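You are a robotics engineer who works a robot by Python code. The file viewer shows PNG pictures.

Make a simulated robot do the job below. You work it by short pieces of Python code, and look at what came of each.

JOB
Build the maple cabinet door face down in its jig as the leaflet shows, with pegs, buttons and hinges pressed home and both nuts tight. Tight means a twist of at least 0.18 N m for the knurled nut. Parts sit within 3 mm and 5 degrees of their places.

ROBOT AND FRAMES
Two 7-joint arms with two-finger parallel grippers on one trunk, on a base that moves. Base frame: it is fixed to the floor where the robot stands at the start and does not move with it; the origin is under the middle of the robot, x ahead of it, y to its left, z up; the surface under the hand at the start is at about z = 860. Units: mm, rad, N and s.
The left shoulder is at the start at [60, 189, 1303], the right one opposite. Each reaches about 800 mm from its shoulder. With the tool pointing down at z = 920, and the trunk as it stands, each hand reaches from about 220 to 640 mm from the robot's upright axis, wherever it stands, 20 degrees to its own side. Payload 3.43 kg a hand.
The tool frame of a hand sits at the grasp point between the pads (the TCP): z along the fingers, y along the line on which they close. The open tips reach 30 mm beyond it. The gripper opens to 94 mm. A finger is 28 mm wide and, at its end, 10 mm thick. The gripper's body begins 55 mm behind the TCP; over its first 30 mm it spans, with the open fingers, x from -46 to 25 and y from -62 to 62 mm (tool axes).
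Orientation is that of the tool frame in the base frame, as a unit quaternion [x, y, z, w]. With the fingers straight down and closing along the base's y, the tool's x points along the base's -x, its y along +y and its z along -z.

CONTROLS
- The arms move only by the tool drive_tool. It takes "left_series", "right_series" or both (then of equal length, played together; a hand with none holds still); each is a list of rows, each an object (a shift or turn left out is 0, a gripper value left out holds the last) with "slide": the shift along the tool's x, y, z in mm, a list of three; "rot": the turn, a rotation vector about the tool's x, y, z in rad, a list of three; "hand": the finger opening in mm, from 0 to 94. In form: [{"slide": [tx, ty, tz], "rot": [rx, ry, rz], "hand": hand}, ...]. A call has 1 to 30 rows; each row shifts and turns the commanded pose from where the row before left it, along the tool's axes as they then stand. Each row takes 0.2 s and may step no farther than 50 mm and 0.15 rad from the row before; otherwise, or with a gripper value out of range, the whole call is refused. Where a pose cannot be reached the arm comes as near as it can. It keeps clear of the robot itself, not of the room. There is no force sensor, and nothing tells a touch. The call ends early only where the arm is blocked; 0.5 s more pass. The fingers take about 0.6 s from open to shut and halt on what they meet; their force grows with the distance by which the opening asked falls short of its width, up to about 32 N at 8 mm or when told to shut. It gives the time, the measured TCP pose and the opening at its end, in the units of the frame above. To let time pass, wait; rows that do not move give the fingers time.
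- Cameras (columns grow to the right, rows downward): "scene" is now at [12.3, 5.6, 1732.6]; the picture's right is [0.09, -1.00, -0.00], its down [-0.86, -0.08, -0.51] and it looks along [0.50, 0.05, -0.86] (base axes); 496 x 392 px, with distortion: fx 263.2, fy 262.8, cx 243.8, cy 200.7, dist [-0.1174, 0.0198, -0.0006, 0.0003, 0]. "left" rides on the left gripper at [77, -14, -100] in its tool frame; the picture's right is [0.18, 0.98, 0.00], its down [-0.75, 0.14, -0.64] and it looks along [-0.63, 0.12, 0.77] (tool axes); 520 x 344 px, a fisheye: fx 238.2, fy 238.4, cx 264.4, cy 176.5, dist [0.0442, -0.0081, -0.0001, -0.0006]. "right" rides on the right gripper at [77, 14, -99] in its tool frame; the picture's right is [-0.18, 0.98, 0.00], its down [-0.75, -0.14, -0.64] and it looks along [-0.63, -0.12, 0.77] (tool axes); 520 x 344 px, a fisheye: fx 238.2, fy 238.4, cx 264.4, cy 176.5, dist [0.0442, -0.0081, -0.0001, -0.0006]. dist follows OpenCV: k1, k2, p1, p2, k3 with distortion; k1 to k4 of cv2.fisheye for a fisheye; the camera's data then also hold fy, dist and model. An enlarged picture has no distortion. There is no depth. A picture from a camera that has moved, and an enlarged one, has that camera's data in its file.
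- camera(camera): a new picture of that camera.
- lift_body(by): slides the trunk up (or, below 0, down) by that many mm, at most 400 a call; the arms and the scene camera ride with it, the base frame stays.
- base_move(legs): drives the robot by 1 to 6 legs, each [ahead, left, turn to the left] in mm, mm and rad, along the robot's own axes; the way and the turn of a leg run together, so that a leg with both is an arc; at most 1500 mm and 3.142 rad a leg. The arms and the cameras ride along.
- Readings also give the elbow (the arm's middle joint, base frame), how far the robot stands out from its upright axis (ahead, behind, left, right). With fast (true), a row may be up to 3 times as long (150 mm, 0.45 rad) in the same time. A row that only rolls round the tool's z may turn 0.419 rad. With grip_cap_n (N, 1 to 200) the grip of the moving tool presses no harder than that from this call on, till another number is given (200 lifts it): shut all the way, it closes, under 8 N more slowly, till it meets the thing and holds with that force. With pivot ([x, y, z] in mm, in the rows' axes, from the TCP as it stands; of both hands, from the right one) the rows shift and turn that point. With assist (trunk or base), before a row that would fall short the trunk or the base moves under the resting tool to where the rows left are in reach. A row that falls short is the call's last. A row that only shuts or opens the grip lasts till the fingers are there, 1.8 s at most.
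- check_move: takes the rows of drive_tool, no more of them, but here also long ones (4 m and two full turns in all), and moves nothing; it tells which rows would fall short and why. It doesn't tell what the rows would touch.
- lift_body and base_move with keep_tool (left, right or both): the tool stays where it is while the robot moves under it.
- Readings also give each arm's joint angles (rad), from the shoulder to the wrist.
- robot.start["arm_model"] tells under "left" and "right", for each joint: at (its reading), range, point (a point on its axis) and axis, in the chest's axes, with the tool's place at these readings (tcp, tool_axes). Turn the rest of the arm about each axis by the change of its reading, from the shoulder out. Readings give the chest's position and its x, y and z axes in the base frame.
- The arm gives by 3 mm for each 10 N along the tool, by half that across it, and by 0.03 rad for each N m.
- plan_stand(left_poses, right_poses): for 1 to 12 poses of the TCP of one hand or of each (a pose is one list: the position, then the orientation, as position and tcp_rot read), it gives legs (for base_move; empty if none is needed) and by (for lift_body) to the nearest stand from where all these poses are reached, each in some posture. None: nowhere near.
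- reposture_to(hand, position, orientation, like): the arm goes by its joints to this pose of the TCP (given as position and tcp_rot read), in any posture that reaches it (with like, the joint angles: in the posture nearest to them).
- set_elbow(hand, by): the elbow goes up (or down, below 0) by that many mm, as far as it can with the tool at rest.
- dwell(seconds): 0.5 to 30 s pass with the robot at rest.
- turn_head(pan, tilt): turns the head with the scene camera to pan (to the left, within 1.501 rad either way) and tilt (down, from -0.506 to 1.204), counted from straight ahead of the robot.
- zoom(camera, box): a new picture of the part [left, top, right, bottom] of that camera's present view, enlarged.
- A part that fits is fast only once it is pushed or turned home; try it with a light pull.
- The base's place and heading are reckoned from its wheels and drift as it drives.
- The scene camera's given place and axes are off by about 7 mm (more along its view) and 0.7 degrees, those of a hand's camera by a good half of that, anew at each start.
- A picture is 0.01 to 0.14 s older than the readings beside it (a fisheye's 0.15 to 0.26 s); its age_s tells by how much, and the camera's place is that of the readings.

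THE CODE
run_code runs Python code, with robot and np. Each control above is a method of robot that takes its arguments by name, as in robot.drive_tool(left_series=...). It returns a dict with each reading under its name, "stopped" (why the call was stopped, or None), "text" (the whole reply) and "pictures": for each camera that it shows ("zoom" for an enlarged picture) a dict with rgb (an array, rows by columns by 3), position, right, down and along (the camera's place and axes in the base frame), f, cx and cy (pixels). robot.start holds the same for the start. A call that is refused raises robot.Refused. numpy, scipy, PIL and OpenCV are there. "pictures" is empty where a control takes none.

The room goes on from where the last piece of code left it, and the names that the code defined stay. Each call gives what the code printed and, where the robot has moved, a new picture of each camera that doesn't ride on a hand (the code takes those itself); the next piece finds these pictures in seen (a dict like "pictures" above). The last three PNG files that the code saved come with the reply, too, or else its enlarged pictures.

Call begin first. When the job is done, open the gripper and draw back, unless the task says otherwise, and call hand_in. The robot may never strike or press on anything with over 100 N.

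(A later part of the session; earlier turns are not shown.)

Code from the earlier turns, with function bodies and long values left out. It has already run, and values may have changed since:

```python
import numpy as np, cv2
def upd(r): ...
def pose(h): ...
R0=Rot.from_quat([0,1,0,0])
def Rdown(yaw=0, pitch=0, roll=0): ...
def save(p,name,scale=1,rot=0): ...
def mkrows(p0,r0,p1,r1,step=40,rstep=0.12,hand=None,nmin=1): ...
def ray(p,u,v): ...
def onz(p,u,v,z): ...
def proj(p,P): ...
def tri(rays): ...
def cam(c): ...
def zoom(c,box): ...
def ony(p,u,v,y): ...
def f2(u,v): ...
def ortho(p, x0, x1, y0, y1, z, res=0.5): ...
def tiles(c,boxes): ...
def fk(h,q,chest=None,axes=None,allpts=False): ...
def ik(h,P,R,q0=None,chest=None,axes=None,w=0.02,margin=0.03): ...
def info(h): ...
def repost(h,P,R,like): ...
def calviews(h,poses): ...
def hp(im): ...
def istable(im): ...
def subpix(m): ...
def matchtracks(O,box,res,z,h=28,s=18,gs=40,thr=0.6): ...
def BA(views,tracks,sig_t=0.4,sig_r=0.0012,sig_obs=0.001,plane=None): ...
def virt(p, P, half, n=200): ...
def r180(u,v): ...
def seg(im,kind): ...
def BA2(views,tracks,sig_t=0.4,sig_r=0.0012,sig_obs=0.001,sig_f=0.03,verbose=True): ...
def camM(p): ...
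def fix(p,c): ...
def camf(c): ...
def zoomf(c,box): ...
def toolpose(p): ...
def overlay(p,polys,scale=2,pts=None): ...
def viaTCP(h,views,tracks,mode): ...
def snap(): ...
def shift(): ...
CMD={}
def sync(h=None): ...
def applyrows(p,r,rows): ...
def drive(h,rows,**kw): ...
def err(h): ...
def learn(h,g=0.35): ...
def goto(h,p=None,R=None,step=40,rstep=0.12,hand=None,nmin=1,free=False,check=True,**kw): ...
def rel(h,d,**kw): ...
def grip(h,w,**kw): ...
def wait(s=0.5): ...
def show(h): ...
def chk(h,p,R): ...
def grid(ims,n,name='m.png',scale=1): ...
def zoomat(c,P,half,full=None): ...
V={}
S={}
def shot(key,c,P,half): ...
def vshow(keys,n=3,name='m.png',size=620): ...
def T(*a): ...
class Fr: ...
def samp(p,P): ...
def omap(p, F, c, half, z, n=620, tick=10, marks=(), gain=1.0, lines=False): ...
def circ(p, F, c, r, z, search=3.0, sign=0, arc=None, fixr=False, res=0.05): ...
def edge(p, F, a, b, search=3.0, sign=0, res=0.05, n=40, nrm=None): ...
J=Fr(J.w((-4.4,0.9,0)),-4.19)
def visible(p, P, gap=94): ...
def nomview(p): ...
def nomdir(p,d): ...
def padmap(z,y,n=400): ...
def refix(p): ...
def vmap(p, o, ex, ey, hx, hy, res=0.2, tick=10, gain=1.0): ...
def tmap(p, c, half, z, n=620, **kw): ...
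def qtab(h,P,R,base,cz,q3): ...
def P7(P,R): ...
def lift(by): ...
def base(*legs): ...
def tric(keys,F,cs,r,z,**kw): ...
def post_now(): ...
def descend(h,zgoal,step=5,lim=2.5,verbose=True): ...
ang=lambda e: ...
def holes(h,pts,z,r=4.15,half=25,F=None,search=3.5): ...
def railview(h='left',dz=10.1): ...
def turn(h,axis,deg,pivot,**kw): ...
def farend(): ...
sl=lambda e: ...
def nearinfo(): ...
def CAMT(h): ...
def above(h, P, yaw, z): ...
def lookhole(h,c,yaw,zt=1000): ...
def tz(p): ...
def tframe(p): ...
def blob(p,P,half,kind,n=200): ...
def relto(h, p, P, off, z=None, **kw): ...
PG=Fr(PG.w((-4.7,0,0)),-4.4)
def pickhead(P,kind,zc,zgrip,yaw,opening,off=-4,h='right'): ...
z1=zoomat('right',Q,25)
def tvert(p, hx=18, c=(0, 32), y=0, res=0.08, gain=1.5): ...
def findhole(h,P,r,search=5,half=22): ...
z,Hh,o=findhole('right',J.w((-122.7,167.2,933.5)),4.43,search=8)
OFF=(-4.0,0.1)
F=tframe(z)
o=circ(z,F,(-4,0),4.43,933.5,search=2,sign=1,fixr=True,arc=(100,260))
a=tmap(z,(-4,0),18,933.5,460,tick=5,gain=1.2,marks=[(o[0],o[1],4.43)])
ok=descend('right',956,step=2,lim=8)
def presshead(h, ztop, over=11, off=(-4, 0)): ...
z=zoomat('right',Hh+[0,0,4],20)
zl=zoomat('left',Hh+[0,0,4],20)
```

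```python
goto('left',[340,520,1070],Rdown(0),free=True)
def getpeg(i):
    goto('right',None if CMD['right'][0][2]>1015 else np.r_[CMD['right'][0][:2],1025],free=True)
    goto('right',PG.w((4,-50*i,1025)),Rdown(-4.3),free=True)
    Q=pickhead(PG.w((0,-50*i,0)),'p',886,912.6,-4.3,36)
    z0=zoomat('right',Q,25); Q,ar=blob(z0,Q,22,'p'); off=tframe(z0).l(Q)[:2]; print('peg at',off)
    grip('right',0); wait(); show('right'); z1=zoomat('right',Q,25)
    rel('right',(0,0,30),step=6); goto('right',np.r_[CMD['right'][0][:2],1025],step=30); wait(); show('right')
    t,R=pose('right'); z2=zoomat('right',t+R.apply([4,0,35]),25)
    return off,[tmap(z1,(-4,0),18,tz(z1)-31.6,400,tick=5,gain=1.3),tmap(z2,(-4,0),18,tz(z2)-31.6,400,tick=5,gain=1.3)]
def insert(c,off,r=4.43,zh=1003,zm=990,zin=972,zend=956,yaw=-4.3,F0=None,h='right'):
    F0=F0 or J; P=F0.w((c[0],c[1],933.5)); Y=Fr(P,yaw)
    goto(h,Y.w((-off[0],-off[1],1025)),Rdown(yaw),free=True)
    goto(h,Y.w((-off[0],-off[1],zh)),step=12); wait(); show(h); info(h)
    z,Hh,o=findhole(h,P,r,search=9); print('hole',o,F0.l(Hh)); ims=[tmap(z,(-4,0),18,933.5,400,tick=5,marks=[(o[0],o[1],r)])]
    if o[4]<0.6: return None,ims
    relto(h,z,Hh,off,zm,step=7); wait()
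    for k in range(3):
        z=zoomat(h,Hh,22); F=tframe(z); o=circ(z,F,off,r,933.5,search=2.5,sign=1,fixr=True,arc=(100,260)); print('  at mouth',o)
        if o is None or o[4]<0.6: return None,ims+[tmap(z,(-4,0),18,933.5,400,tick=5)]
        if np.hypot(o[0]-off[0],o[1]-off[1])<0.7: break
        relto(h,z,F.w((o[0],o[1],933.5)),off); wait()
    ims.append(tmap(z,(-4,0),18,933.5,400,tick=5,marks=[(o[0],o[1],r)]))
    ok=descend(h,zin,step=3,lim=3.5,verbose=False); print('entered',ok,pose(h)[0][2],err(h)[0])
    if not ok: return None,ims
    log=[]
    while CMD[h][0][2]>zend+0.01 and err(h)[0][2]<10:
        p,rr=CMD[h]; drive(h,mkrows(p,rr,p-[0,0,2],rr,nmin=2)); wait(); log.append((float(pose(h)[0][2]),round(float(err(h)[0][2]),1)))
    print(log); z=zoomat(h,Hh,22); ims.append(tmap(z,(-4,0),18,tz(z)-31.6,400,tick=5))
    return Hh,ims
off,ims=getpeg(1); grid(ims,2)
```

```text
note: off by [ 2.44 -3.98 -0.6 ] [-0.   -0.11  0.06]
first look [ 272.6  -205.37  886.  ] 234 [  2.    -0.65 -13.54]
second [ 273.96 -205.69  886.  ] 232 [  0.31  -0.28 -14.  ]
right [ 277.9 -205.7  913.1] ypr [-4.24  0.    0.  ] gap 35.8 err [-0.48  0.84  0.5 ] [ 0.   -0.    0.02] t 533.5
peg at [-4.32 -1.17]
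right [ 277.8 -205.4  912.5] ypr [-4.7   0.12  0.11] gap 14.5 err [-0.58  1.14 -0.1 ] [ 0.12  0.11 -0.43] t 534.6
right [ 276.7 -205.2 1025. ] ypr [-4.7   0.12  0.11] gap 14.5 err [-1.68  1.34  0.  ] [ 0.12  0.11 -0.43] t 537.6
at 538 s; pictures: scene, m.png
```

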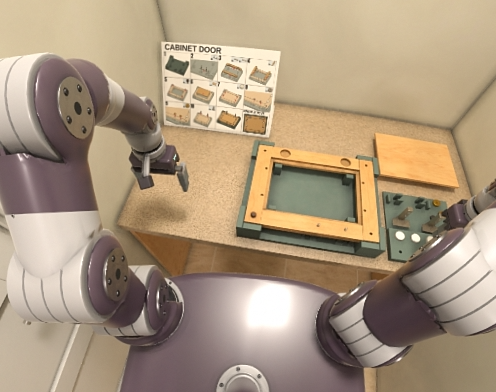

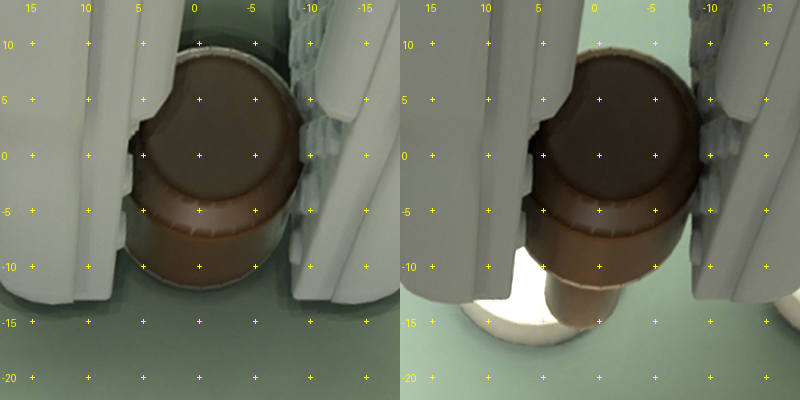

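```python
Hh,ims=insert((-122.7,-167.2),(-3.9,-0.1)); grid(ims,3)
```

```text
right [ 310.9  -45.7 1003.1] ypr [-4.7   0.12  0.11] gap 14.5 err [-0.36  0.26  0.1 ] [ 0.08  0.07 -0.26] t 540.4
   q [0.471, 0.117, 0.602, 1.95, 0.002, 0.475, -0.382] elbow [173.7, 23.2, 1436.0] chest [-21.0, 276.9, 1179.7] out [411.0, 259.0, 298.0, 377.0]
hole [-6.54 -1.28  4.43  0.05  1.  ] [-124.12 -168.31  933.5 ]
  at mouth [-3.92  0.05  4.43  0.    1.  ]
entered True 973.1 [-0.53  0.22  1.1 ]
[(972.5, 2.5), (972.0, 4.0), (969.8, 3.8), (969.7, 5.7), (967.1, 5.1), (964.4, 4.4), (964.4, 6.4), (963.8, 7.8)]
at 557 s; pictures: scene, m.png
```

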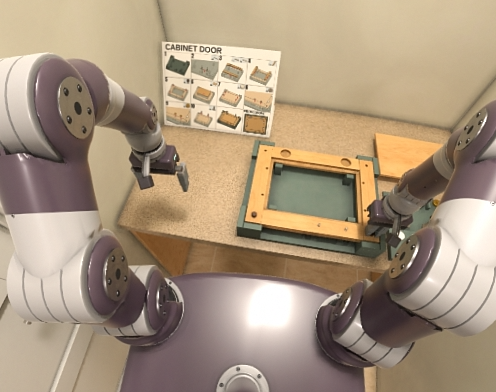

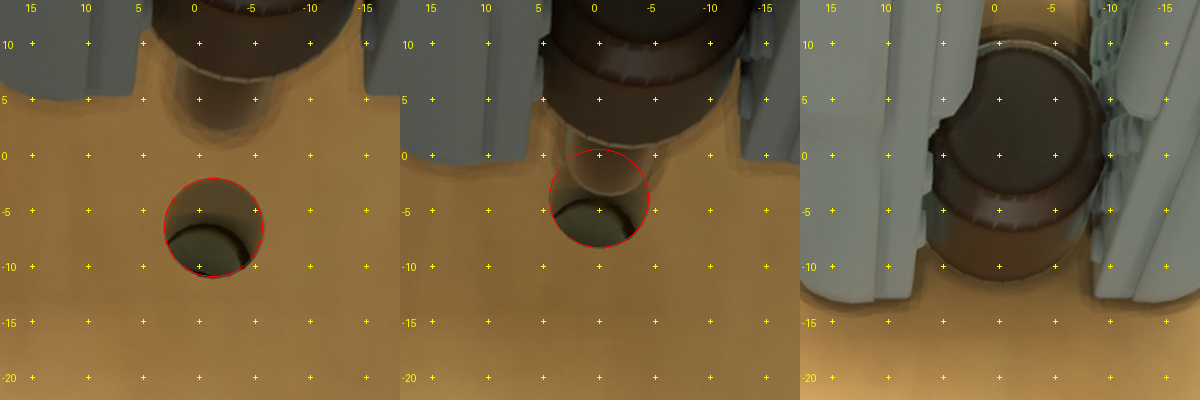

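```python
def finish(ztop=944.5,opening=34,off=(-4,0),h='right'):
    rel(h,(0,0,err(h)[0][2]-0.5),step=4); grip(h,opening); wait()
    rel(h,(0,0,ztop+42-CMD[h][0][2]),step=11); wait(); presshead(h,ztop,off=off)
finish()
goto('right',np.r_[CMD['right'][0][:2],1040],free=True)
base((85,0,0)); show('right')
off,ims=getpeg(2); grid(ims,2)
```

```text
press (z, give): [(np.float64(974.9), np.float64(0.4)), (np.float64(974.7), np.float64(3.2)), (np.float64(974.6), np.float64(6.1)), (np.float64(974.5), np.float64(11.0))]
base [62.1, 281.5, 0.006] None
right [ 387.1  -45.5 1042. ] ypr [-4.7   0.11 -0.  ] gap 0.4 err [0. 0. 0.] [0. 0. 0.] t 573.0
first look [ 270.  -256.8  886. ] 241 [  0.27  -0.95 -14.07]
second [ 269.77 -255.99  886.  ] 244 [  1.28  -0.09 -14.  ]
right [ 273.  -256.8  912.7] ypr [-4.36  0.23  0.11] gap 35.9 err [-1.12  0.18  0.1 ] [ 0.05  0.09 -0.05] t 580.3
peg at [-4.17  0.02]
right [ 273.5 -256.7  912.7] ypr [-4.36  0.12  0.22] gap 14.4 err [-0.62  0.28  0.1 ] [ 0.16 -0.02 -0.05] t 581.4
right [ 272.5 -255.9 1027.1] ypr [-4.36  0.12  0.22] gap 14.4 err [-1.62  1.08  2.1 ] [ 0.16 -0.02 -0.05] t 584.4
at 584 s; pictures: scene, m.png
```

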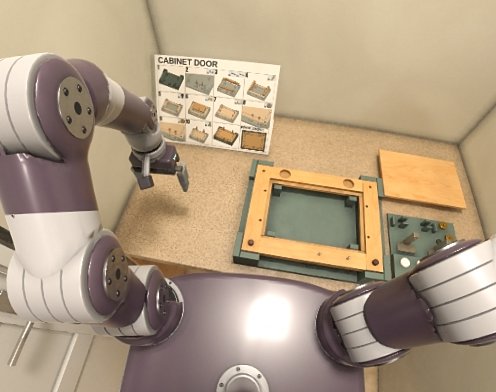

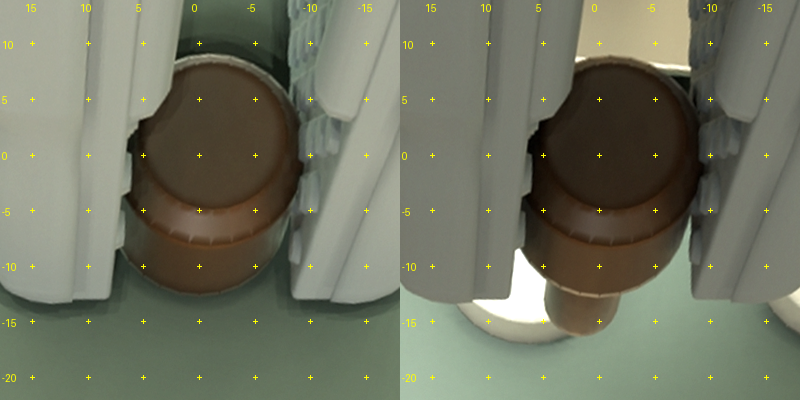

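```python
Hh,ims=insert((122.7,-167.2),(-4.3,-0.2)); grid(ims,3)
```

```text
right [ 555.2  -62.7 1002.8] ypr [-4.36  0.    0.  ] gap 14.4 err [-1.21  1.12 -0.2 ] [-0.    0.   -0.04] t 588.0
   q [0.351, 0.59, 0.384, 1.367, 0.003, 0.801, -0.269] elbow [348.9, 11.7, 1374.8] chest [62.8, 277.9, 1181.0] out [543.0, 264.0, 297.0, 396.0]
hole [-8.27 -3.14  4.43  0.    1.  ] [ 118.54 -169.45  933.5 ]
  at mouth [-3.78  0.17  4.43  0.    1.  ]
entered True 974.1 [1.26 1.95 2.1 ]
[(972.8, 2.8), (972.8, 4.8), (970.6, 4.6), (970.3, 6.3), (970.3, 8.3), (964.5, 4.5), (964.3, 6.3), (964.1, 8.1)]
at 605 s; pictures: scene, m.png
```

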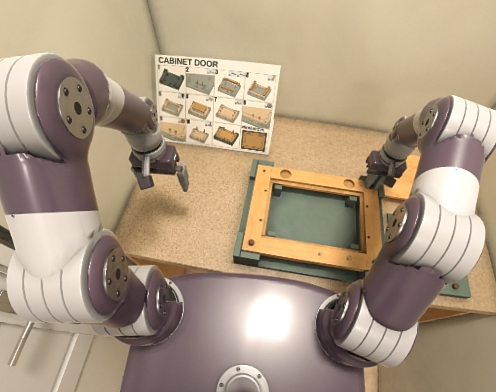

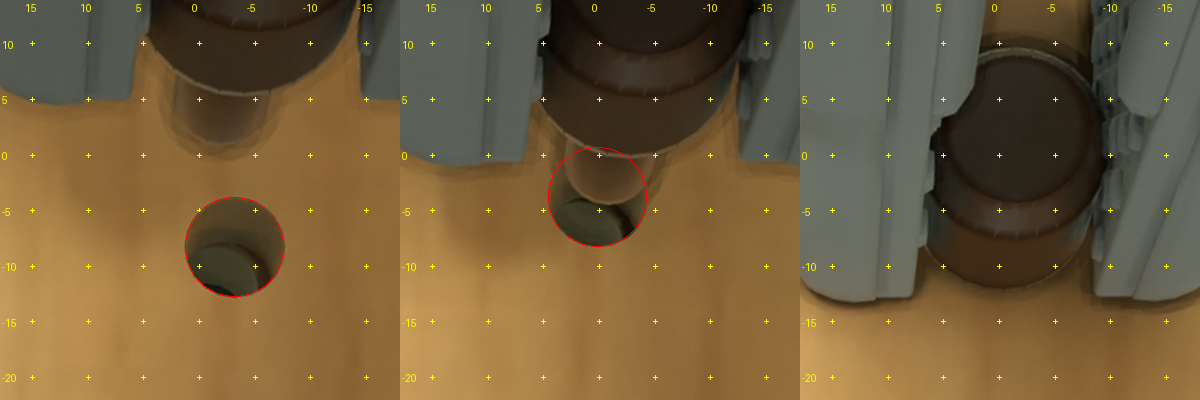

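```python
finish()
off,ims=getpeg(3); grid(ims,2)
print(chk('right',J.w((124,165,1025)),Rdown(-4.3)))
```

```text
press (z, give): [(np.float64(975.3), np.float64(0.8)), (np.float64(974.6), np.float64(3.1)), (np.float64(975.2), np.float64(6.7)), (np.float64(975.1), np.float64(11.6))]
first look [ 264.48 -306.65  886.  ] 245 [  0.78  -0.68 -13.55]
second [ 264.78 -306.02  886.  ] 239 [ -0.34  -0.68 -14.  ]
right [ 268.2 -305.3  913. ] ypr [-4.24 -0.   -0.11] gap 35.8 err [-0.5   1.17  0.4 ] [-0.11  0.    0.05] t 625.6
peg at [-3.48 -0.54]
right [ 268.2 -305.4  912.6] ypr [-4.24  0.    0.  ] gap 14.5 err [-0.5   1.07 -0.  ] [-0.   -0.    0.05] t 626.8
right [ 266.9 -305.3 1025. ] ypr [-4.24  0.    0.  ] gap 14.5 err [-1.8   1.17  0.  ] [-0.   -0.    0.05] t 629.6
every row is in reach
at 630 s; pictures: scene, m.png
```

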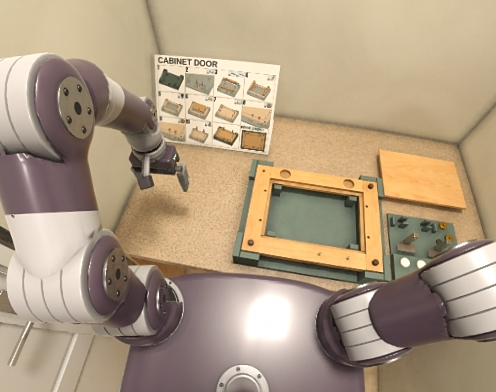

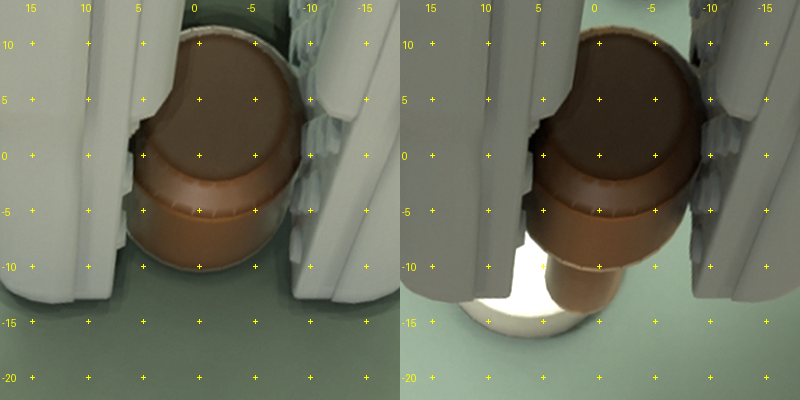

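```python
goto('right',[380,-100,1025],free=True)
Hh,ims=insert((121,166),(-2.8,0.1)); grid(ims,3)
```

```text
right [ 575.8  271.2 1002.9] ypr [-4.24 -0.   -0.11] gap 14.5 err [-1.74  2.77 -0.1 ] [-0.07  0.    0.04] t 636.2
   q [-0.372, 0.693, 0.339, 1.23, 0.0, 0.878, 0.456] elbow [361.8, 186.5, 1351.7] chest [63.4, 280.0, 1181.0] out [566.0, 264.0, 299.0, 273.0]
hole [-2.45 -2.71  4.43  0.05  1.  ] [121.07 165.52 933.5 ]
  at mouth [-3.41  0.74  4.43  0.01  0.97]
  at mouth [-3.29  0.88  4.43  0.    1.  ]
  at mouth [-2.84  0.16  4.43  0.01  1.  ]
entered True 975.5 [0.5 1.8 3.5]
[(972.3, 2.3), (970.8, 2.8), (970.1, 4.1), (969.6, 5.6), (968.9, 6.9), (964.3, 4.3), (965.2, 7.2), (965.1, 9.1)]
at 656 s; pictures: scene, m.png
```

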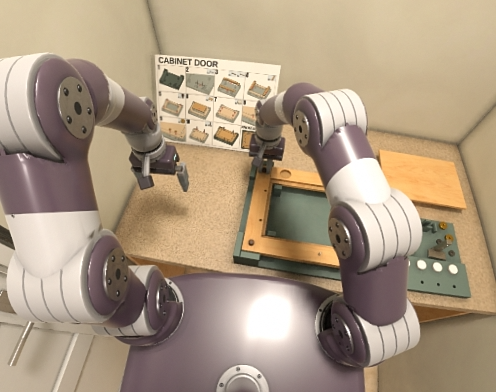

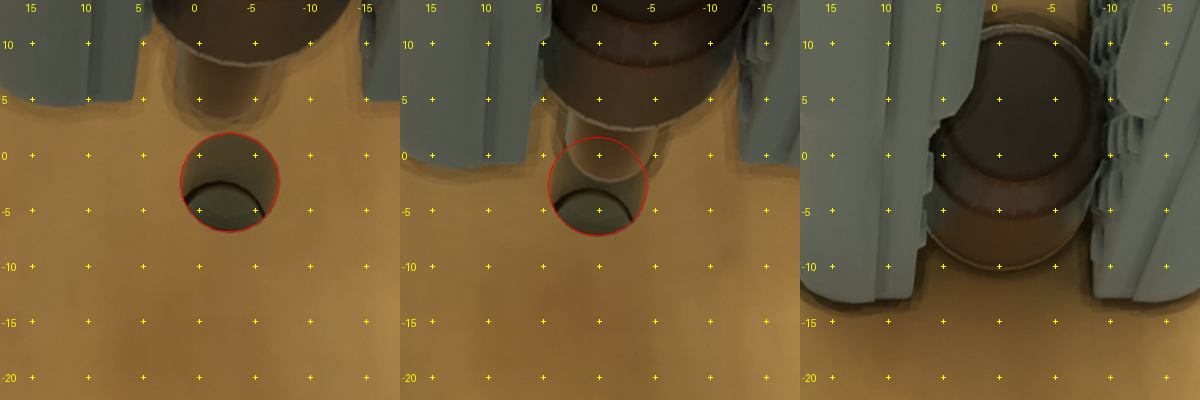

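```python
finish(off=(-3,0))
goto('right',[520,200,1040],free=True)
goto('right',[420,60,1060],Rdown(0),hand=94,free=True); goto('left',[400,480,1070],Rdown(0),free=True)
base((0,-300,0)); show('right'); show('left')
goto('right',[430,-280,1000],Rdown(-4,-12),free=True); wait(); show('right'); info('right')
shot('PN1','right',(540,-280,880),170); f=camf('right')
grid([cv2.resize(np.rot90(f['rgb'],2),None,fx=1.7,fy=1.7),virt(S['PN1'],(545,-280,885),170,900)['rgb'][200:700]],2)
```

```text
press (z, give): [(np.float64(974.9), np.float64(0.4)), (np.float64(975.4), np.float64(3.9)), (np.float64(975.2), np.float64(6.7)), (np.float64(975.1), np.float64(11.6))]
base [65.5, -20.4, 0.009] None
right [ 421.3 -238.1 1060.6] ypr [ 0.    0.   -0.23] gap 93.8 err [0. 0. 0.] [0. 0. 0.] t 675.7
left [ 403.2  179.6 1069.4] ypr [ 0.23  0.11 -0.11] gap 93.4 err [0. 0. 0.] [0. 0. 0.] t 675.7
right [ 429.1 -281.4 1000.5] ypr [ -4.03 -11.95  -0.04] gap 93.8 err [-0.59 -1.01  0.25] [-0.06  0.04 -0.03] t 677.1
   q [0.269, -0.005, 0.723, 2.014, 0.19, 0.211, -0.374] elbow [253.3, -240.3, 1436.6] chest [64.0, -21.2, 1179.5] out [397.0, 264.0, 262.0, 327.0]
at 677 s; pictures: scene, m.png
```

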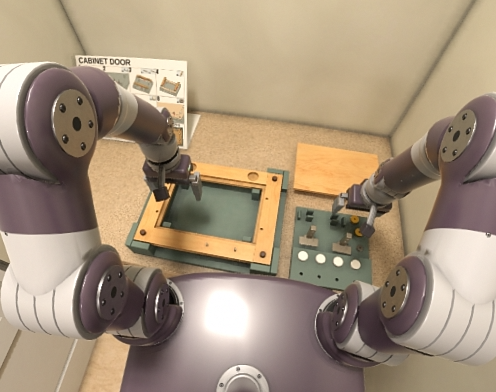

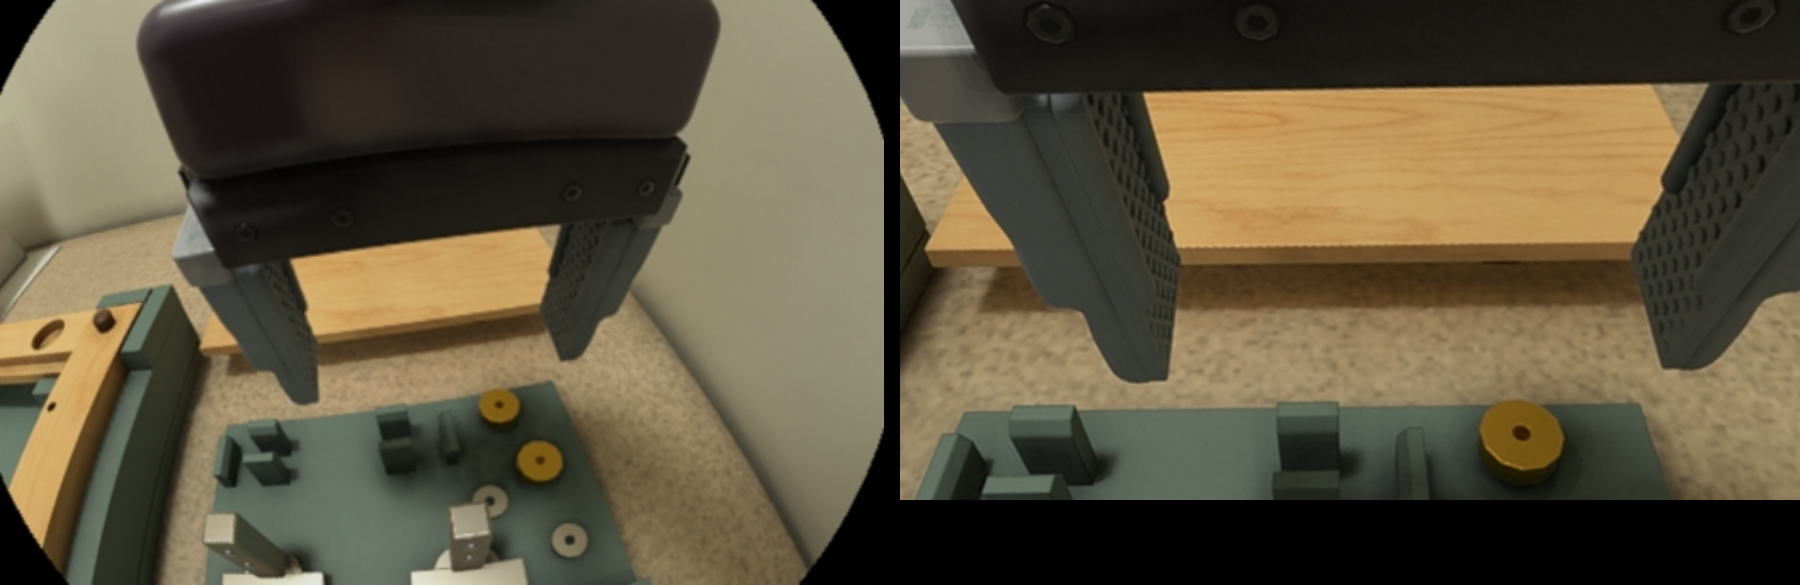

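```python
goto('right',[430,-280,1060],Rdown(-4,0),free=True); goto('left',[420,200,1070],Rdown(0),free=True)
lift(45); base((70,-60,0))
PF=Fr((635,-283),-4.2)
goto('right',PF.w((-10,-40,1060)),Rdown(-94.2),free=True); wait(); show('right'); info('right')
for k,c in dict(a=(98,143),b=(-98,143),c=(98,-143),d=(-98,-143)).items(): shot('PR'+k,'right',PF.w((c[0],c[1],900)),35)
V['PR']=camf('right')
goto('right',[480,-330,1080],Rdown(-40),free=True)
goto('left',PF.w((-30,230,1020)),Rdown(-4.2),free=True); wait(); show('left'); info('left')
for k,c in dict(a=(98,143),b=(-98,143),c=(98,-143),d=(-98,-143)).items(): shot('PL'+k,'left',PF.w((c[0],c[1],900)),35)
C=dict(a=(98,143),b=(-98,143),c=(98,-143),d=(-98,-143))
vshow([(s+k,PF.w((C[k][0],C[k][1],900)),30) for s in ('PR','PL') for k in 'abcd'],4,size=400)
```

```text
chest [64.7, -20.1, 1225.0] None
base [133.6, -82.0, 0.008] None
right [ 622.1 -321.8 1061.6] ypr [-94.3   -0.08   0.08] gap 93.8 err [0.14 0.13 0.97] [-0.06 -0.11 -0.01] t 687.3
   q [0.129, 0.468, 0.421, 1.499, 0.002, 0.754, 1.524] elbow [412.7, -295.4, 1442.7] chest [134.9, -82.2, 1224.4] out [548.0, 235.0, 282.0, 291.0]
Traceback (most recent call last):
  File "code98", line 6, in <module>
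    for k,c in dict(a=(98,143),b=(-98,143),c=(98,-143),d=(-98,-143)).items(): shot('PR'+k,'right',PF.w((c[0],c[1],900)),35)
                                                                              ~~~~^^^^^^^^^^^^^^^^^^^^^^^^^^^^^^^^^^^^^^^^^
  File "code27", line 5, in shot
    z=zoomat(c,P,half); S[key]=z; return z
Refused: -61.489980648218676 is not a number from 0 to 344
at 687 s; pictures: scene
```

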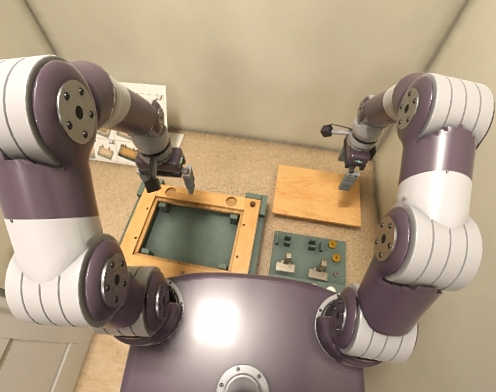

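```python
C=dict(a=(98,143),b=(-98,143),c=(98,-143),d=(-98,-143))
goto('right',PF.w((-28,0,1070)),Rdown(-4.2),hand=0,free=True); wait(); show('right'); info('right')
for k,c in C.items(): shot('PR'+k,'right',PF.w((c[0],c[1],900)),35)
goto('right',[500,-330,1090],Rdown(-4),free=True)
goto('left',PF.w((-30,235,1020)),Rdown(-4.2),hand=0,free=True); wait(); show('left'); info('left')
for k,c in C.items(): shot('PL'+k,'left',PF.w((c[0],c[1],900)),35)
vshow([(s+k,PF.w((C[k][0],C[k][1],900)),30) for s in ('PR','PL') for k in 'abcd'],4,size=400)
```

```text
right [ 605.2 -280.  1069.8] ypr [-4.24  0.23  0.11] gap 0.0 err [-1.22  0.62 -0.23] [ 0.08  0.15 -0.07] t 691.1
   q [0.033, 0.394, 0.44, 1.567, 0.0, 0.744, 0.051] elbow [398.8, -276.5, 1454.4] chest [134.7, -82.0, 1224.4] out [518.0, 235.0, 282.0, 256.0]
left [ 621.6  -47.3 1018.8] ypr [-4.47  0.    0.11] gap 0.1 err [-0.45 -0.56 -0.74] [ 0.07 -0.   -0.18] t 695.1
   q [-0.356, 0.613, 0.445, 1.347, -0.002, 0.733, 0.271] elbow [424.2, 23.2, 1401.4] chest [135.4, -83.2, 1225.2] out [539.0, 235.0, 272.0, 302.0]
at 695 s; pictures: scene, m.png
```

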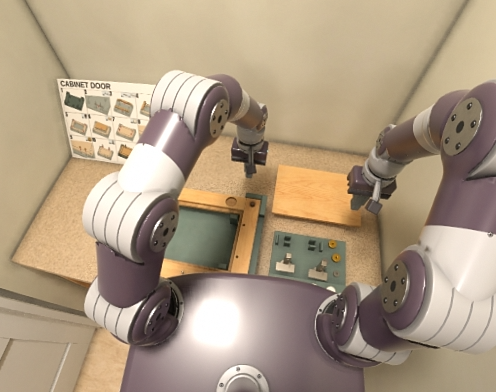

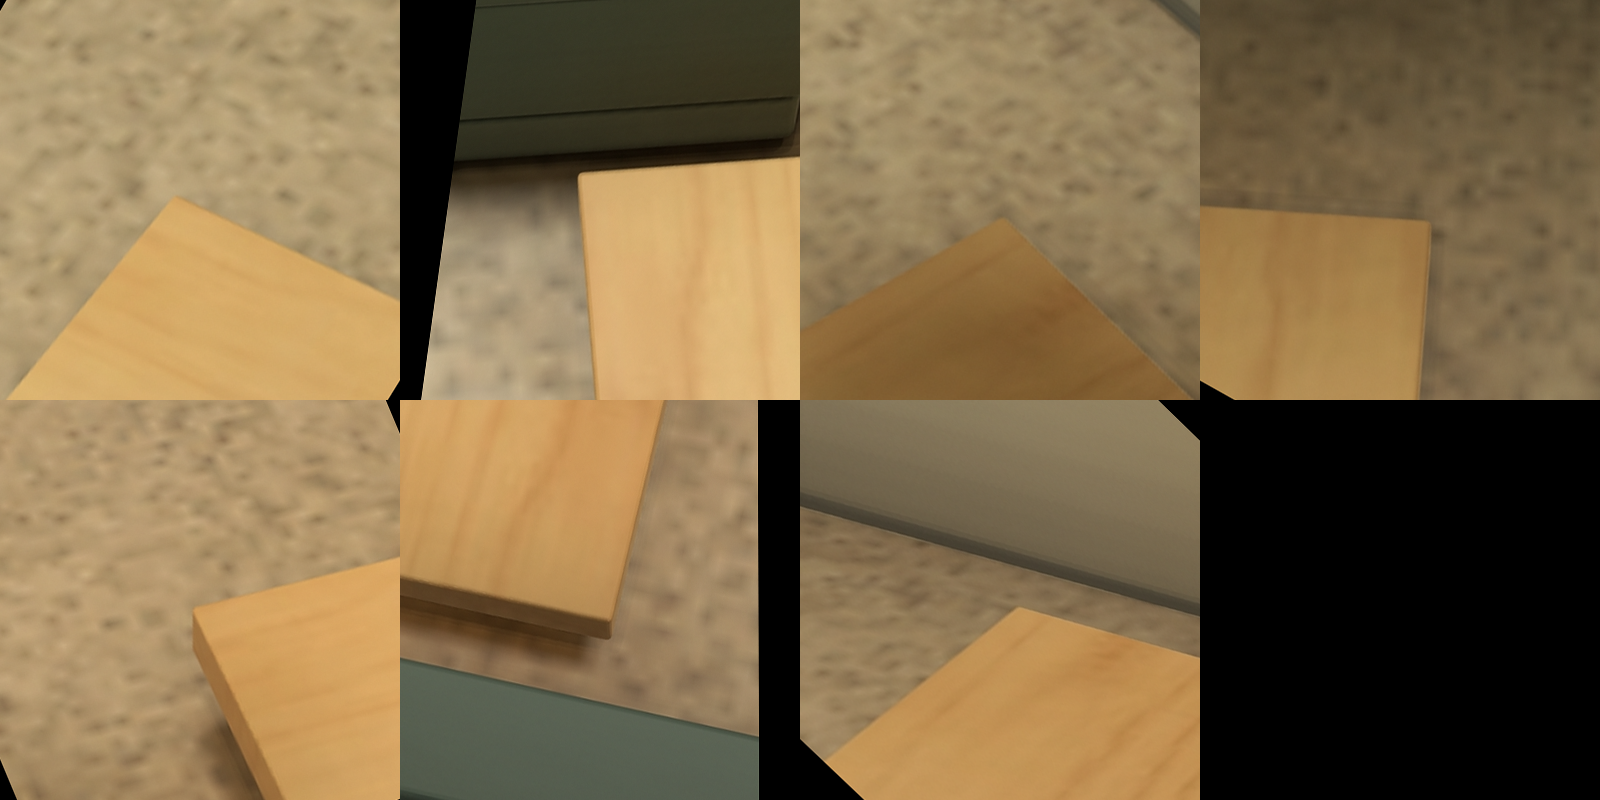

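```python
Pa,ea=T(('PRa',177,197),('PLa',194,209)); Pb,eb=T(('PRb',579,173-0) if False else ('PRb',179,173),('PLb',210,221)); Pc,ec=T(('PRc',206,217),('PLc',217,206))
print(PF.l(Pa),ea,PF.l(Pb),eb,PF.l(Pc),ec)
for k,(u,v),P in [('PLa',(193,250),Pa),('PLb',(209,239),Pb)]:
    o,d=ray(S[k+'v'],u,v); s=np.dot(P[:2]-o[:2],d[:2])/np.dot(d[:2],d[:2]); print('thickness',P[2]-(o+s*d)[2])
zt=np.mean([Pa[2],Pb[2],Pc[2]])
cs={k:PF.l(onz(S['PR'+k+'v'],u,v,zt)) for k,(u,v) in dict(a=(177,197),b=(179,173),c=(206,217),d=(230,222)).items()}; print(cs)
goto('left',J.w((-25,0,1090)),Rdown(-4.2),free=True); wait(); show('left'); info('left')
RC=dict(a=(100,145),b=(-100,145),c=(100,-145),d=(-100,-145))
for k,c in RC.items(): shot('RC'+k,'left',J.w((c[0],c[1],933)),35)
grid([omap(S['RC'+k],J,c,20,933.5,400,tick=5) for k,c in RC.items()],4)
```

```text
[ 94.89 145.1  901.97] [0.28 0.28] [-100.58  146.66  902.11] [0.19 0.19] [  93.87 -141.06  900.94] [0.04 0.04]
thickness 9.120013770338005
thickness 8.679323003643049
{'a': array([ 95.44, 145.37, 901.67]), 'b': array([-100.76,  146.85,  901.67]), 'c': array([  93.39, -140.65,  901.67]), 'd': array([-102.83, -138.53,  901.67])}
left [ 417.3  111.3 1087.9] ypr [-4.47 -0.11  0.12] gap 0.1 err [ 0.22 -1.62 -1.37] [ 0.07 -0.08 -0.18] t 698.4
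   q [0.009, -0.176, 0.599, 2.244, -0.002, 0.471, -0.094] elbow [260.6, 110.0, 1520.0] chest [134.9, -82.6, 1232.9] out [412.0, 235.0, 255.0, 301.0]
at 698 s; pictures: scene, m.png
```

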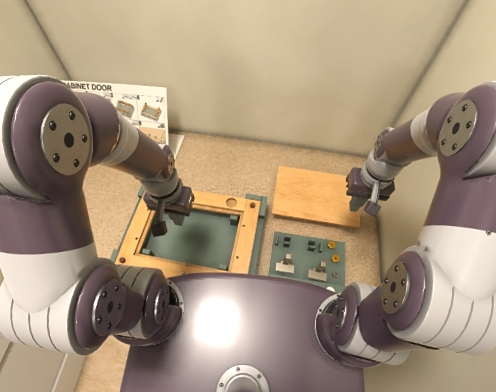

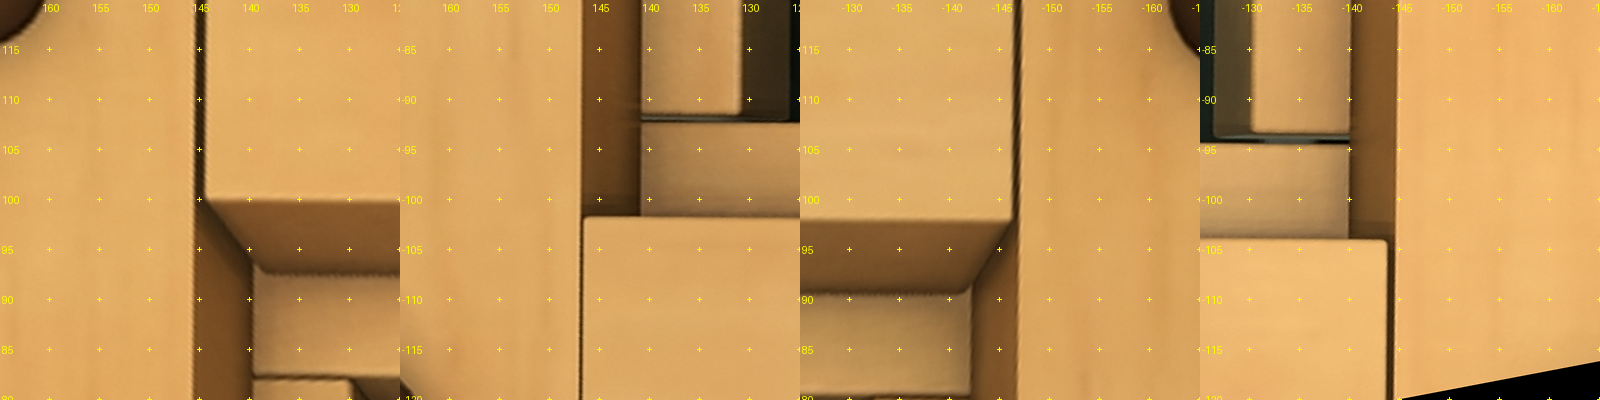

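```python
PF=Fr(PF.w((-3.7,3.3,0)),-4.62); RC0=Fr(J.w((-2.0,0.25,0)),-4.62)
goto('left',[480,60,1060],Rdown(40),free=True)
base((-22,-15,0))
RL=Rdown(85.38); RR=Rdown(-94.62)
goto('right',PF.w((0,-150,1020)),RR,hand=80,free=True)
goto('left',PF.w((-30,175,1010)),RL,hand=44,free=True)
goto('left',PF.w((0,165,985)),RL,free=True); goto('right',PF.w((0,-162,985)),free=True); wait()
for h in ('left','right'): show(h); info(h)
def rows2(way):
    # way: list of (dleft, dright, n) world shifts
    L=[];R=[]
    for dl,dr,n in way:
        for i in range(n):
            L.append({'slide':CMD['left'][1].inv().apply(np.array(dl,float)/n).tolist()}); R.append({'slide':CMD['right'][1].inv().apply(np.array(dr,float)/n).tolist()})
    return L,R
D=RC0.o-PF.o; print(D)
way=[((0,0,-60),(0,0,-60),2),((0,0,63),(0,0,63),2),(D+PF.v((0,-8,0)),D+PF.v((0,5,0)),15),((0,0,-26),(0,0,-26),1)]
L,R=rows2(way); print(robot.check_move(left_series=L,right_series=R)['text'])
zl=zoomat('left',PF.w((0,143,900)),70); zr=zoomat('right',PF.w((0,-160,900)),70)
grid([tmap(zl,(-20,0),70,901.5),tmap(zr,(10,0),70,901.5),cv2.resize(np.rot90(camf('right')['rgb'],2),None,fx=1.2,fy=1.2)],3)
```

```text
base [115.7, -94.9, 0.011] None
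left [ 646.3 -117.3  985.8] ypr [85.22  0.07 -0.25] gap 43.6 err [ 1.09 -1.51  0.38] [-0.06 -0.21 -0.11] t 710.1
   q [-0.422, 0.929, 0.3, 1.059, 0.0, 0.848, 1.902] elbow [435.3, -24.0, 1344.5] chest [115.7, -98.7, 1227.0] out [584.0, 232.0, 274.0, 396.0]
right [ 618.5 -442.3  984.3] ypr [-94.46   0.01   0.16] gap 80.3 err [ 0.14 -1.04 -0.56] [-0.05 -0.11  0.11] t 710.1
   q [0.346, 0.728, 0.457, 1.243, 0.003, 0.71, 1.309] elbow [424.9, -370.9, 1371.6] chest [115.7, -98.7, 1227.0] out [584.0, 232.0, 274.0, 396.0]
[-191.57  391.85    0.  ]
every row is in reach
at 710 s; pictures: scene, m.png
```

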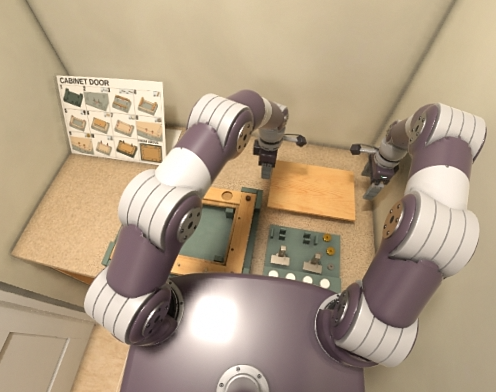

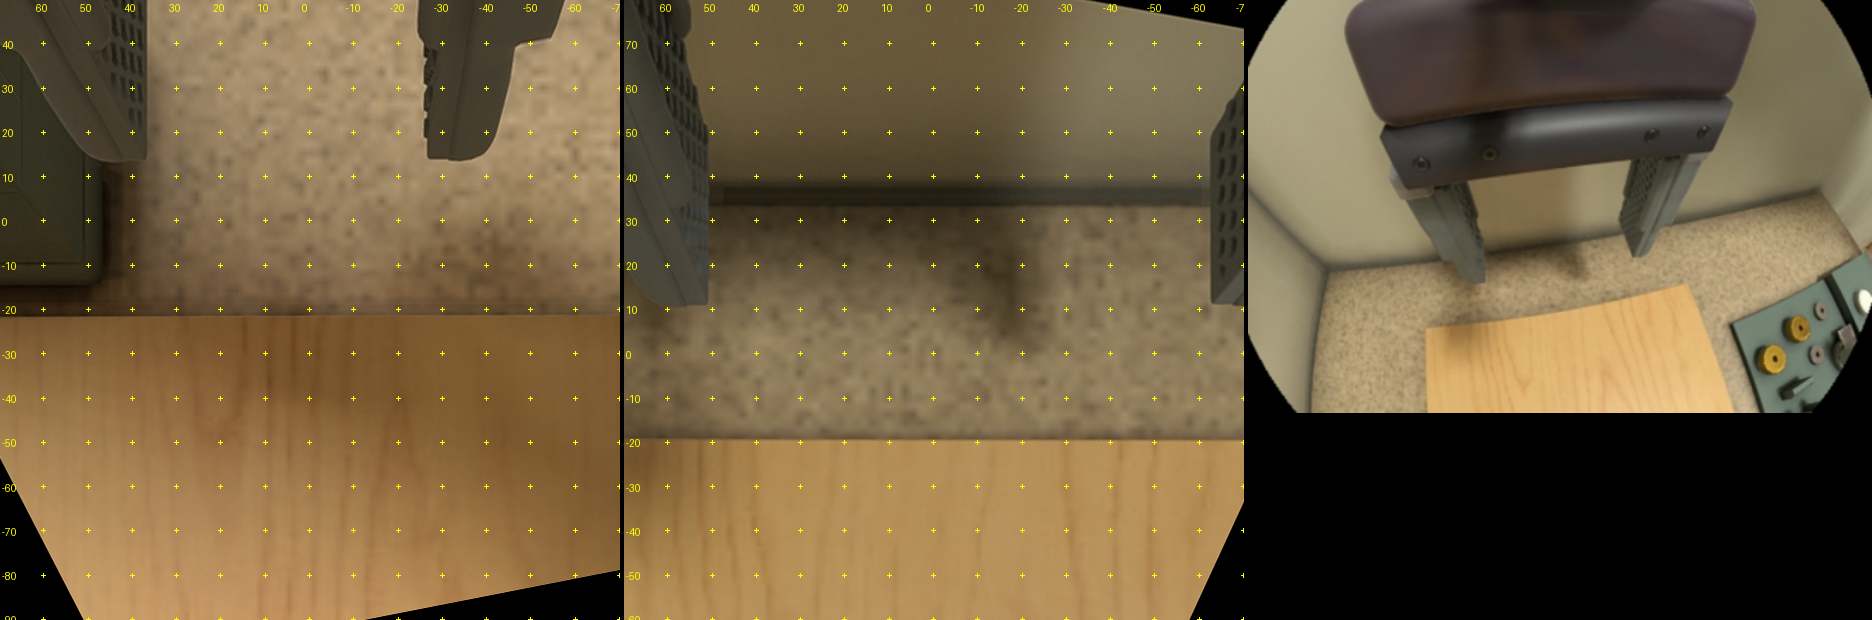

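```python
def both(dl,dr=None,n=None,step=10):
    dl=np.array(dl,float); dr=dl if dr is None else np.array(dr,float)
    n=n or int(max(1,np.ceil(max(np.linalg.norm(dl),np.linalg.norm(dr))/step)))
    L,R=rows2([(dl,dr,n)]); return both_rows(L,R)
def both_rows(L,R):
    out=upd(robot.drive_tool(left_series=L,right_series=R))
    CMD['left']=applyrows(*CMD['left'],L); CMD['right']=applyrows(*CMD['right'],R)
    if out['stopped']: print('STOPPED',out['stopped'])
    return out
both(PF.v((0,-2.5,-35)),PF.v((0,1,-35))); both((0,0,925.7-CMD['left'][0][2]),(0,0,925.7-CMD['right'][0][2]),step=6); wait()
def pview(zt=None):
    out=[]
    for h in ('left','right'):
        t,R=pose(h); z=zoomat(h,t+R.apply([15,0,26]),62); out.append(z)
    return out
zl,zr=pview()
for h,z in (('left',zl),('right',zr)):
    show(h); print(edge(z,tframe(z),(-18,-15,901.5),(-18,15,901.5),4,sign=1),tz(z))
grid([tmap(zl,(-15,0),55,901.5,800),tmap(zr,(-15,0),55,901.5,800)],2)
```

```text
left [ 645.  -117.   925.1] ypr [85.22  0.08 -0.08] gap 43.6 err [-0.01  1.28 -0.6 ] [-0.05 -0.05 -0.11] t 714.1
(array([-21.2, -15. , 901.5]), array([-21.27,  15.  , 901.5 ]), 0.02, 1.0) 923.9672212685819
right [ 617.1 -439.9  926.1] ypr [-94.46   0.01   0.16] gap 80.3 err [-1.34  0.36  0.4 ] [-0.05 -0.11  0.11] t 714.1
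(array([-18.23, -15.  , 901.5 ]), array([-18.11,  15.  , 901.5 ]), 0.03, 1.0) 925.7772865857883
at 714 s; pictures: scene, m.png
```

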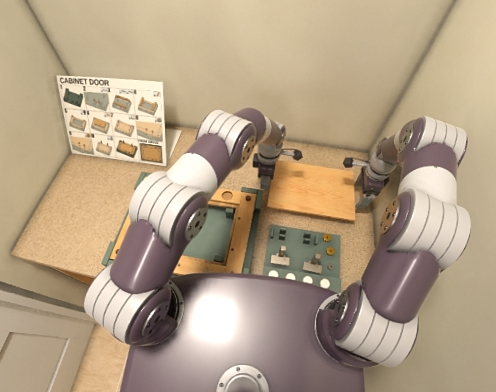

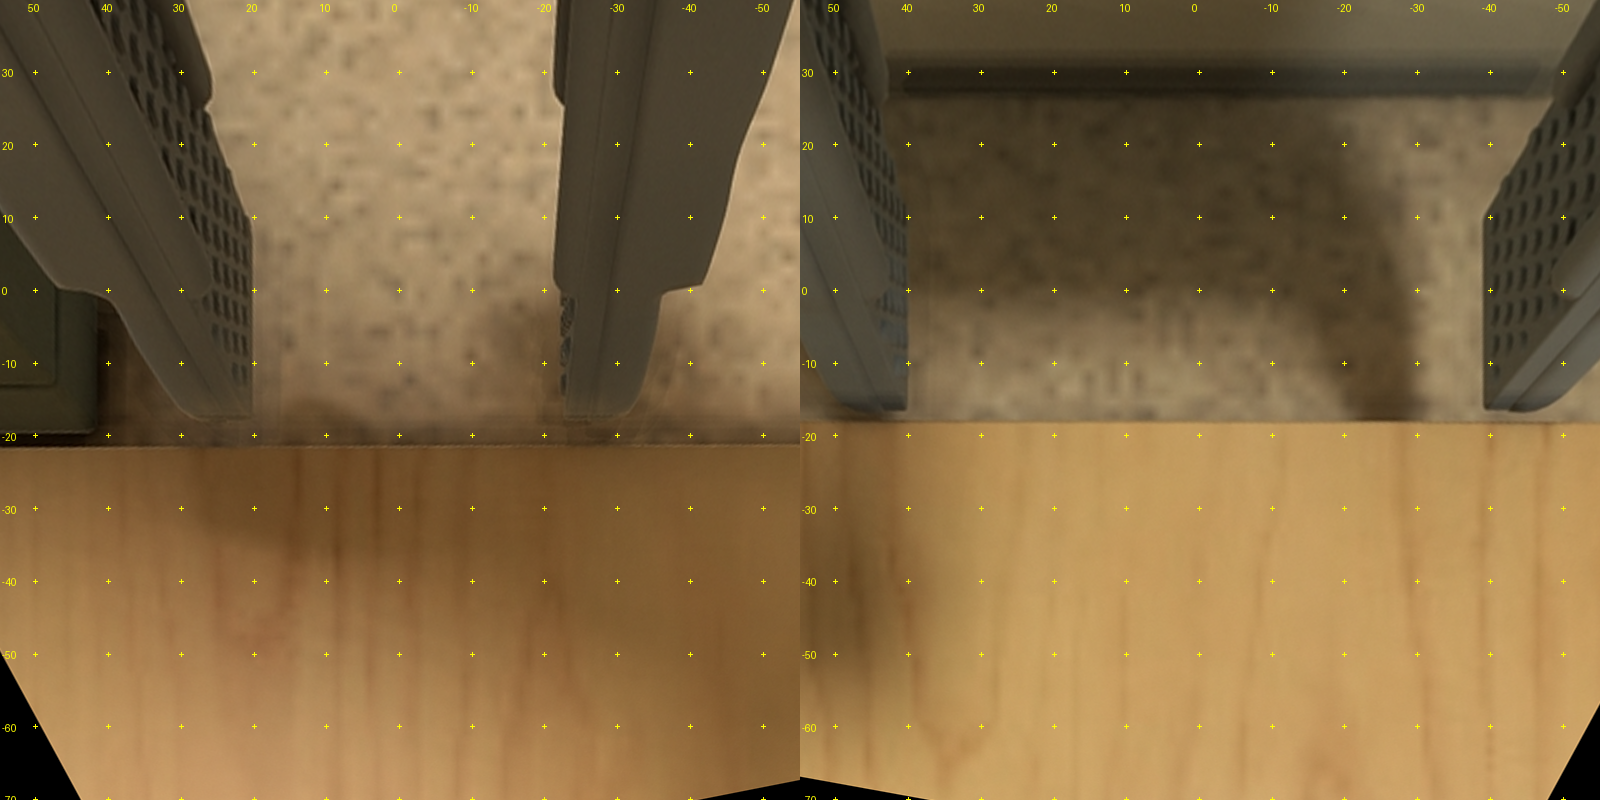

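```python
both(PF.v((0,-7.2,0.5)),PF.v((0,4.1,0)),n=3); wait(); show('left'); show('right')
both(PF.v((0,-4,0)),PF.v((0,4,0)),n=4); wait(); show('left'); show('right')
A0=pview()
both((0,0,7),n=4); wait(); show('left'); show('right')
A1=pview()
def pmap(z,n=450): return tmap(z,(-25,0),55,tz(z)-24,n)
grid([pmap(A0[0]),pmap(A0[1]),pmap(A1[0]),pmap(A1[1])],4)
for z in A0+A1: print(edge(z,tframe(z),(-14,-15,tz(z)-24),(-14,15,tz(z)-24),3,sign=1),tz(z))
```

```text
left [ 643.5 -123.2  923.9] ypr [85.38 -0.32  0.01] gap 43.4 err [-0.93  2.26 -2.3 ] [0.35 0.01 0.06] t 715.4
right [ 618.5 -437.7  926.4] ypr [-94.62  -0.24   0.09] gap 80.3 err [-0.27 -1.53  0.7 ] [-0.29 -0.02 -0.06] t 715.4
left [ 644.2 -124.2  924.5] ypr [85.38 -1.06 -0.04] gap 43.4 err [ 0.09  5.24 -1.7 ] [ 1.08 -0.1   0.06] t 716.9
right [ 618.3 -437.2  925.6] ypr [-94.62  -0.81   0.03] gap 80.3 err [-0.79 -5.01 -0.1 ] [-0.85  0.08 -0.06] t 716.9
left [ 644.6 -124.8  930.2] ypr [85.38 -1.21  0.13] gap 43.4 err [ 0.49  4.64 -3.  ] [1.25 0.06 0.06] t 718.5
right [ 618.4 -436.8  932.2] ypr [-94.46  -1.06  -0.04] gap 80.3 err [-0.69 -4.61 -0.5 ] [-1.09  0.17  0.1 ] t 718.5
(array([-15.14, -15.  , 899.62]), array([-15.3 ,  15.  , 899.62]), 1.07, 0.45) 923.618698018407
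(array([-15.55, -15.  , 901.9 ]), array([-15.66,  15.  , 901.9 ]), 0.03, 1.0) 925.9014466673444
(array([-15.09, -15.  , 905.33]), array([-15.2 ,  15.  , 905.33]), 0.06, 0.53) 929.333726150526
(array([-15.4 , -15.  , 909.03]), array([-15.63,  15.  , 909.03]), 0.03, 1.0) 933.0287927181676
at 719 s; pictures: scene, m.png
```

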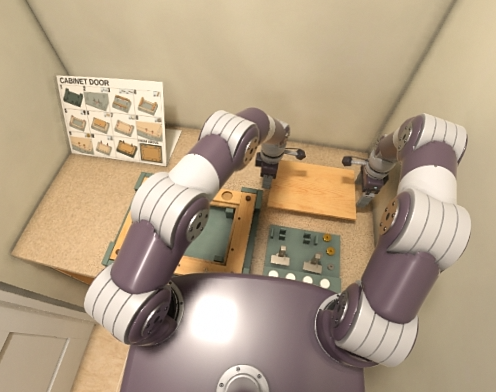

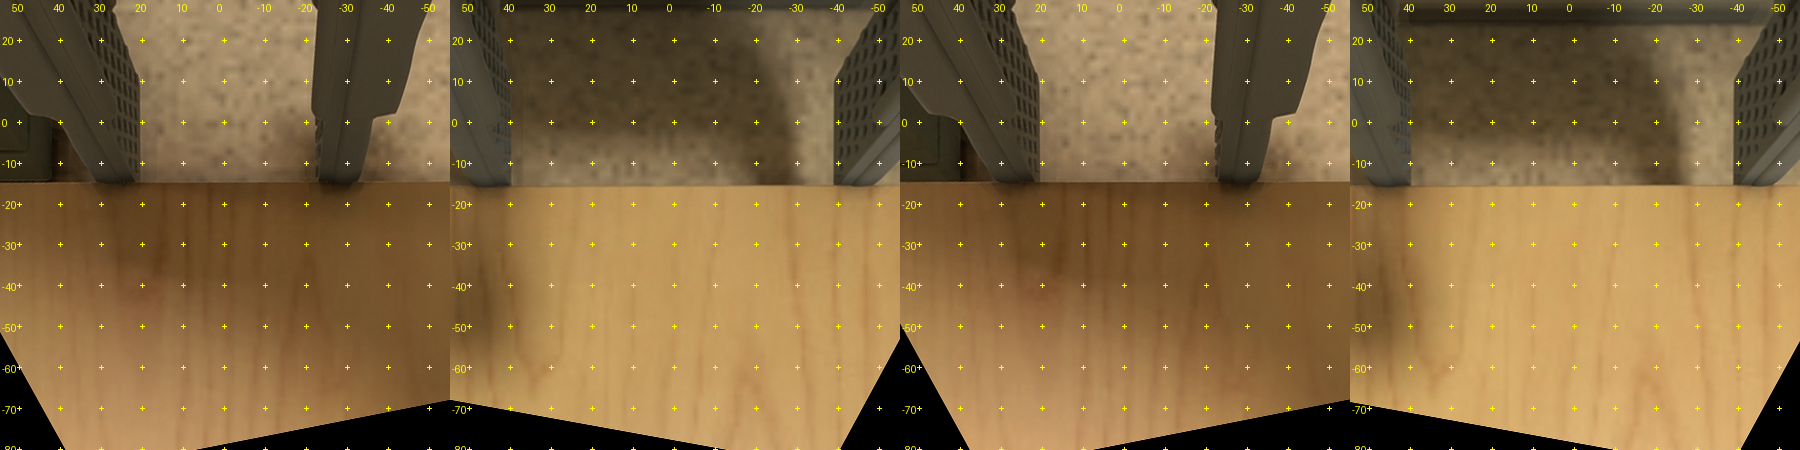

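```python
both((0,0,-7),n=4); wait()
both(PF.v((0,7,0)),PF.v((0,-6.5,0)),n=4); wait(); show('left'); show('right')
both((0,0,-1.3),(0,0,-3.0),n=2); wait(); show('left'); show('right')
both(PF.v((0,-7.3,0)),PF.v((0,6.8,0)),n=6); wait(); show('left'); show('right')
A0=pview()
both((0,0,10),n=5); wait(); show('left'); show('right')
A1=pview()
def pmap(z,n=450): return tmap(z,(-15,-33),22,tz(z)-24,n,tick=5,gain=1.6)
grid([pmap(A0[0]),pmap(A0[1]),pmap(A1[0]),pmap(A1[1])],4)
def pedge(A):
    for z in A: print('  ',edge(z,tframe(z),(-14,-15,tz(z)-24),(-14,15,tz(z)-24),2.5),round(tz(z),1))
pedge(A0+A1)
```

```text
left [ 645.8 -122.4  924.4] ypr [85.22 -0.08 -0.08] gap 43.7 err [ 1.13  0.07 -1.8 ] [ 0.11 -0.06 -0.11] t 722.5
right [ 618.1 -439.3  925.2] ypr [-94.46   0.08   0.08] gap 80.3 err [-0.47 -0.63 -0.5 ] [ 0.03 -0.04  0.11] t 722.5
left [ 645.3 -121.6  923.6] ypr [85.22 -0.08 -0.08] gap 43.7 err [ 0.63  0.87 -1.3 ] [ 0.11 -0.06 -0.11] t 723.9
right [ 618.5 -439.2  923. ] ypr [-94.46   0.08   0.08] gap 80.3 err [-0.07 -0.53  0.3 ] [ 0.03 -0.04  0.11] t 723.9
left [ 645.4 -122.8  925.4] ypr [85.38 -1.06 -0.04] gap 43.7 err [1.32 6.94 0.5 ] [ 1.08 -0.1   0.06] t 725.6
right [ 619.7 -436.7  924.3] ypr [-94.46  -0.89   0.12] gap 80.3 err [ 0.58 -4.81  1.6 ] [-0.94  0.    0.1 ] t 725.6
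left [ 643.5 -123.1  932. ] ypr [85.54 -1.21  0.13] gap 43.7 err [-0.58  6.64 -2.9 ] [1.25 0.06 0.22] t 727.4
right [ 619.1 -436.9  932.7] ypr [-94.3   -0.89  -0.05] gap 80.3 err [-0.02 -5.01  0.  ] [-0.93  0.16  0.27] t 727.4
   (array([-14.65, -15.  , 899.21]), array([-14.76,  15.  , 899.21]), 0.02, 1.0) 923.2
   (array([-14.  , -15.  , 900.03]), array([-14.1 ,  15.  , 900.03]), 0.03, 1.0) 924.0
   (array([-14.54, -15.  , 908.14]), array([-14.64,  15.  , 908.14]), 0.01, 1.0) 932.1
   (array([-13.84, -15.  , 908.97]), array([-14.05,  15.  , 908.97]), 0.04, 1.0) 933.0
at 727 s; pictures: scene, m.png
```

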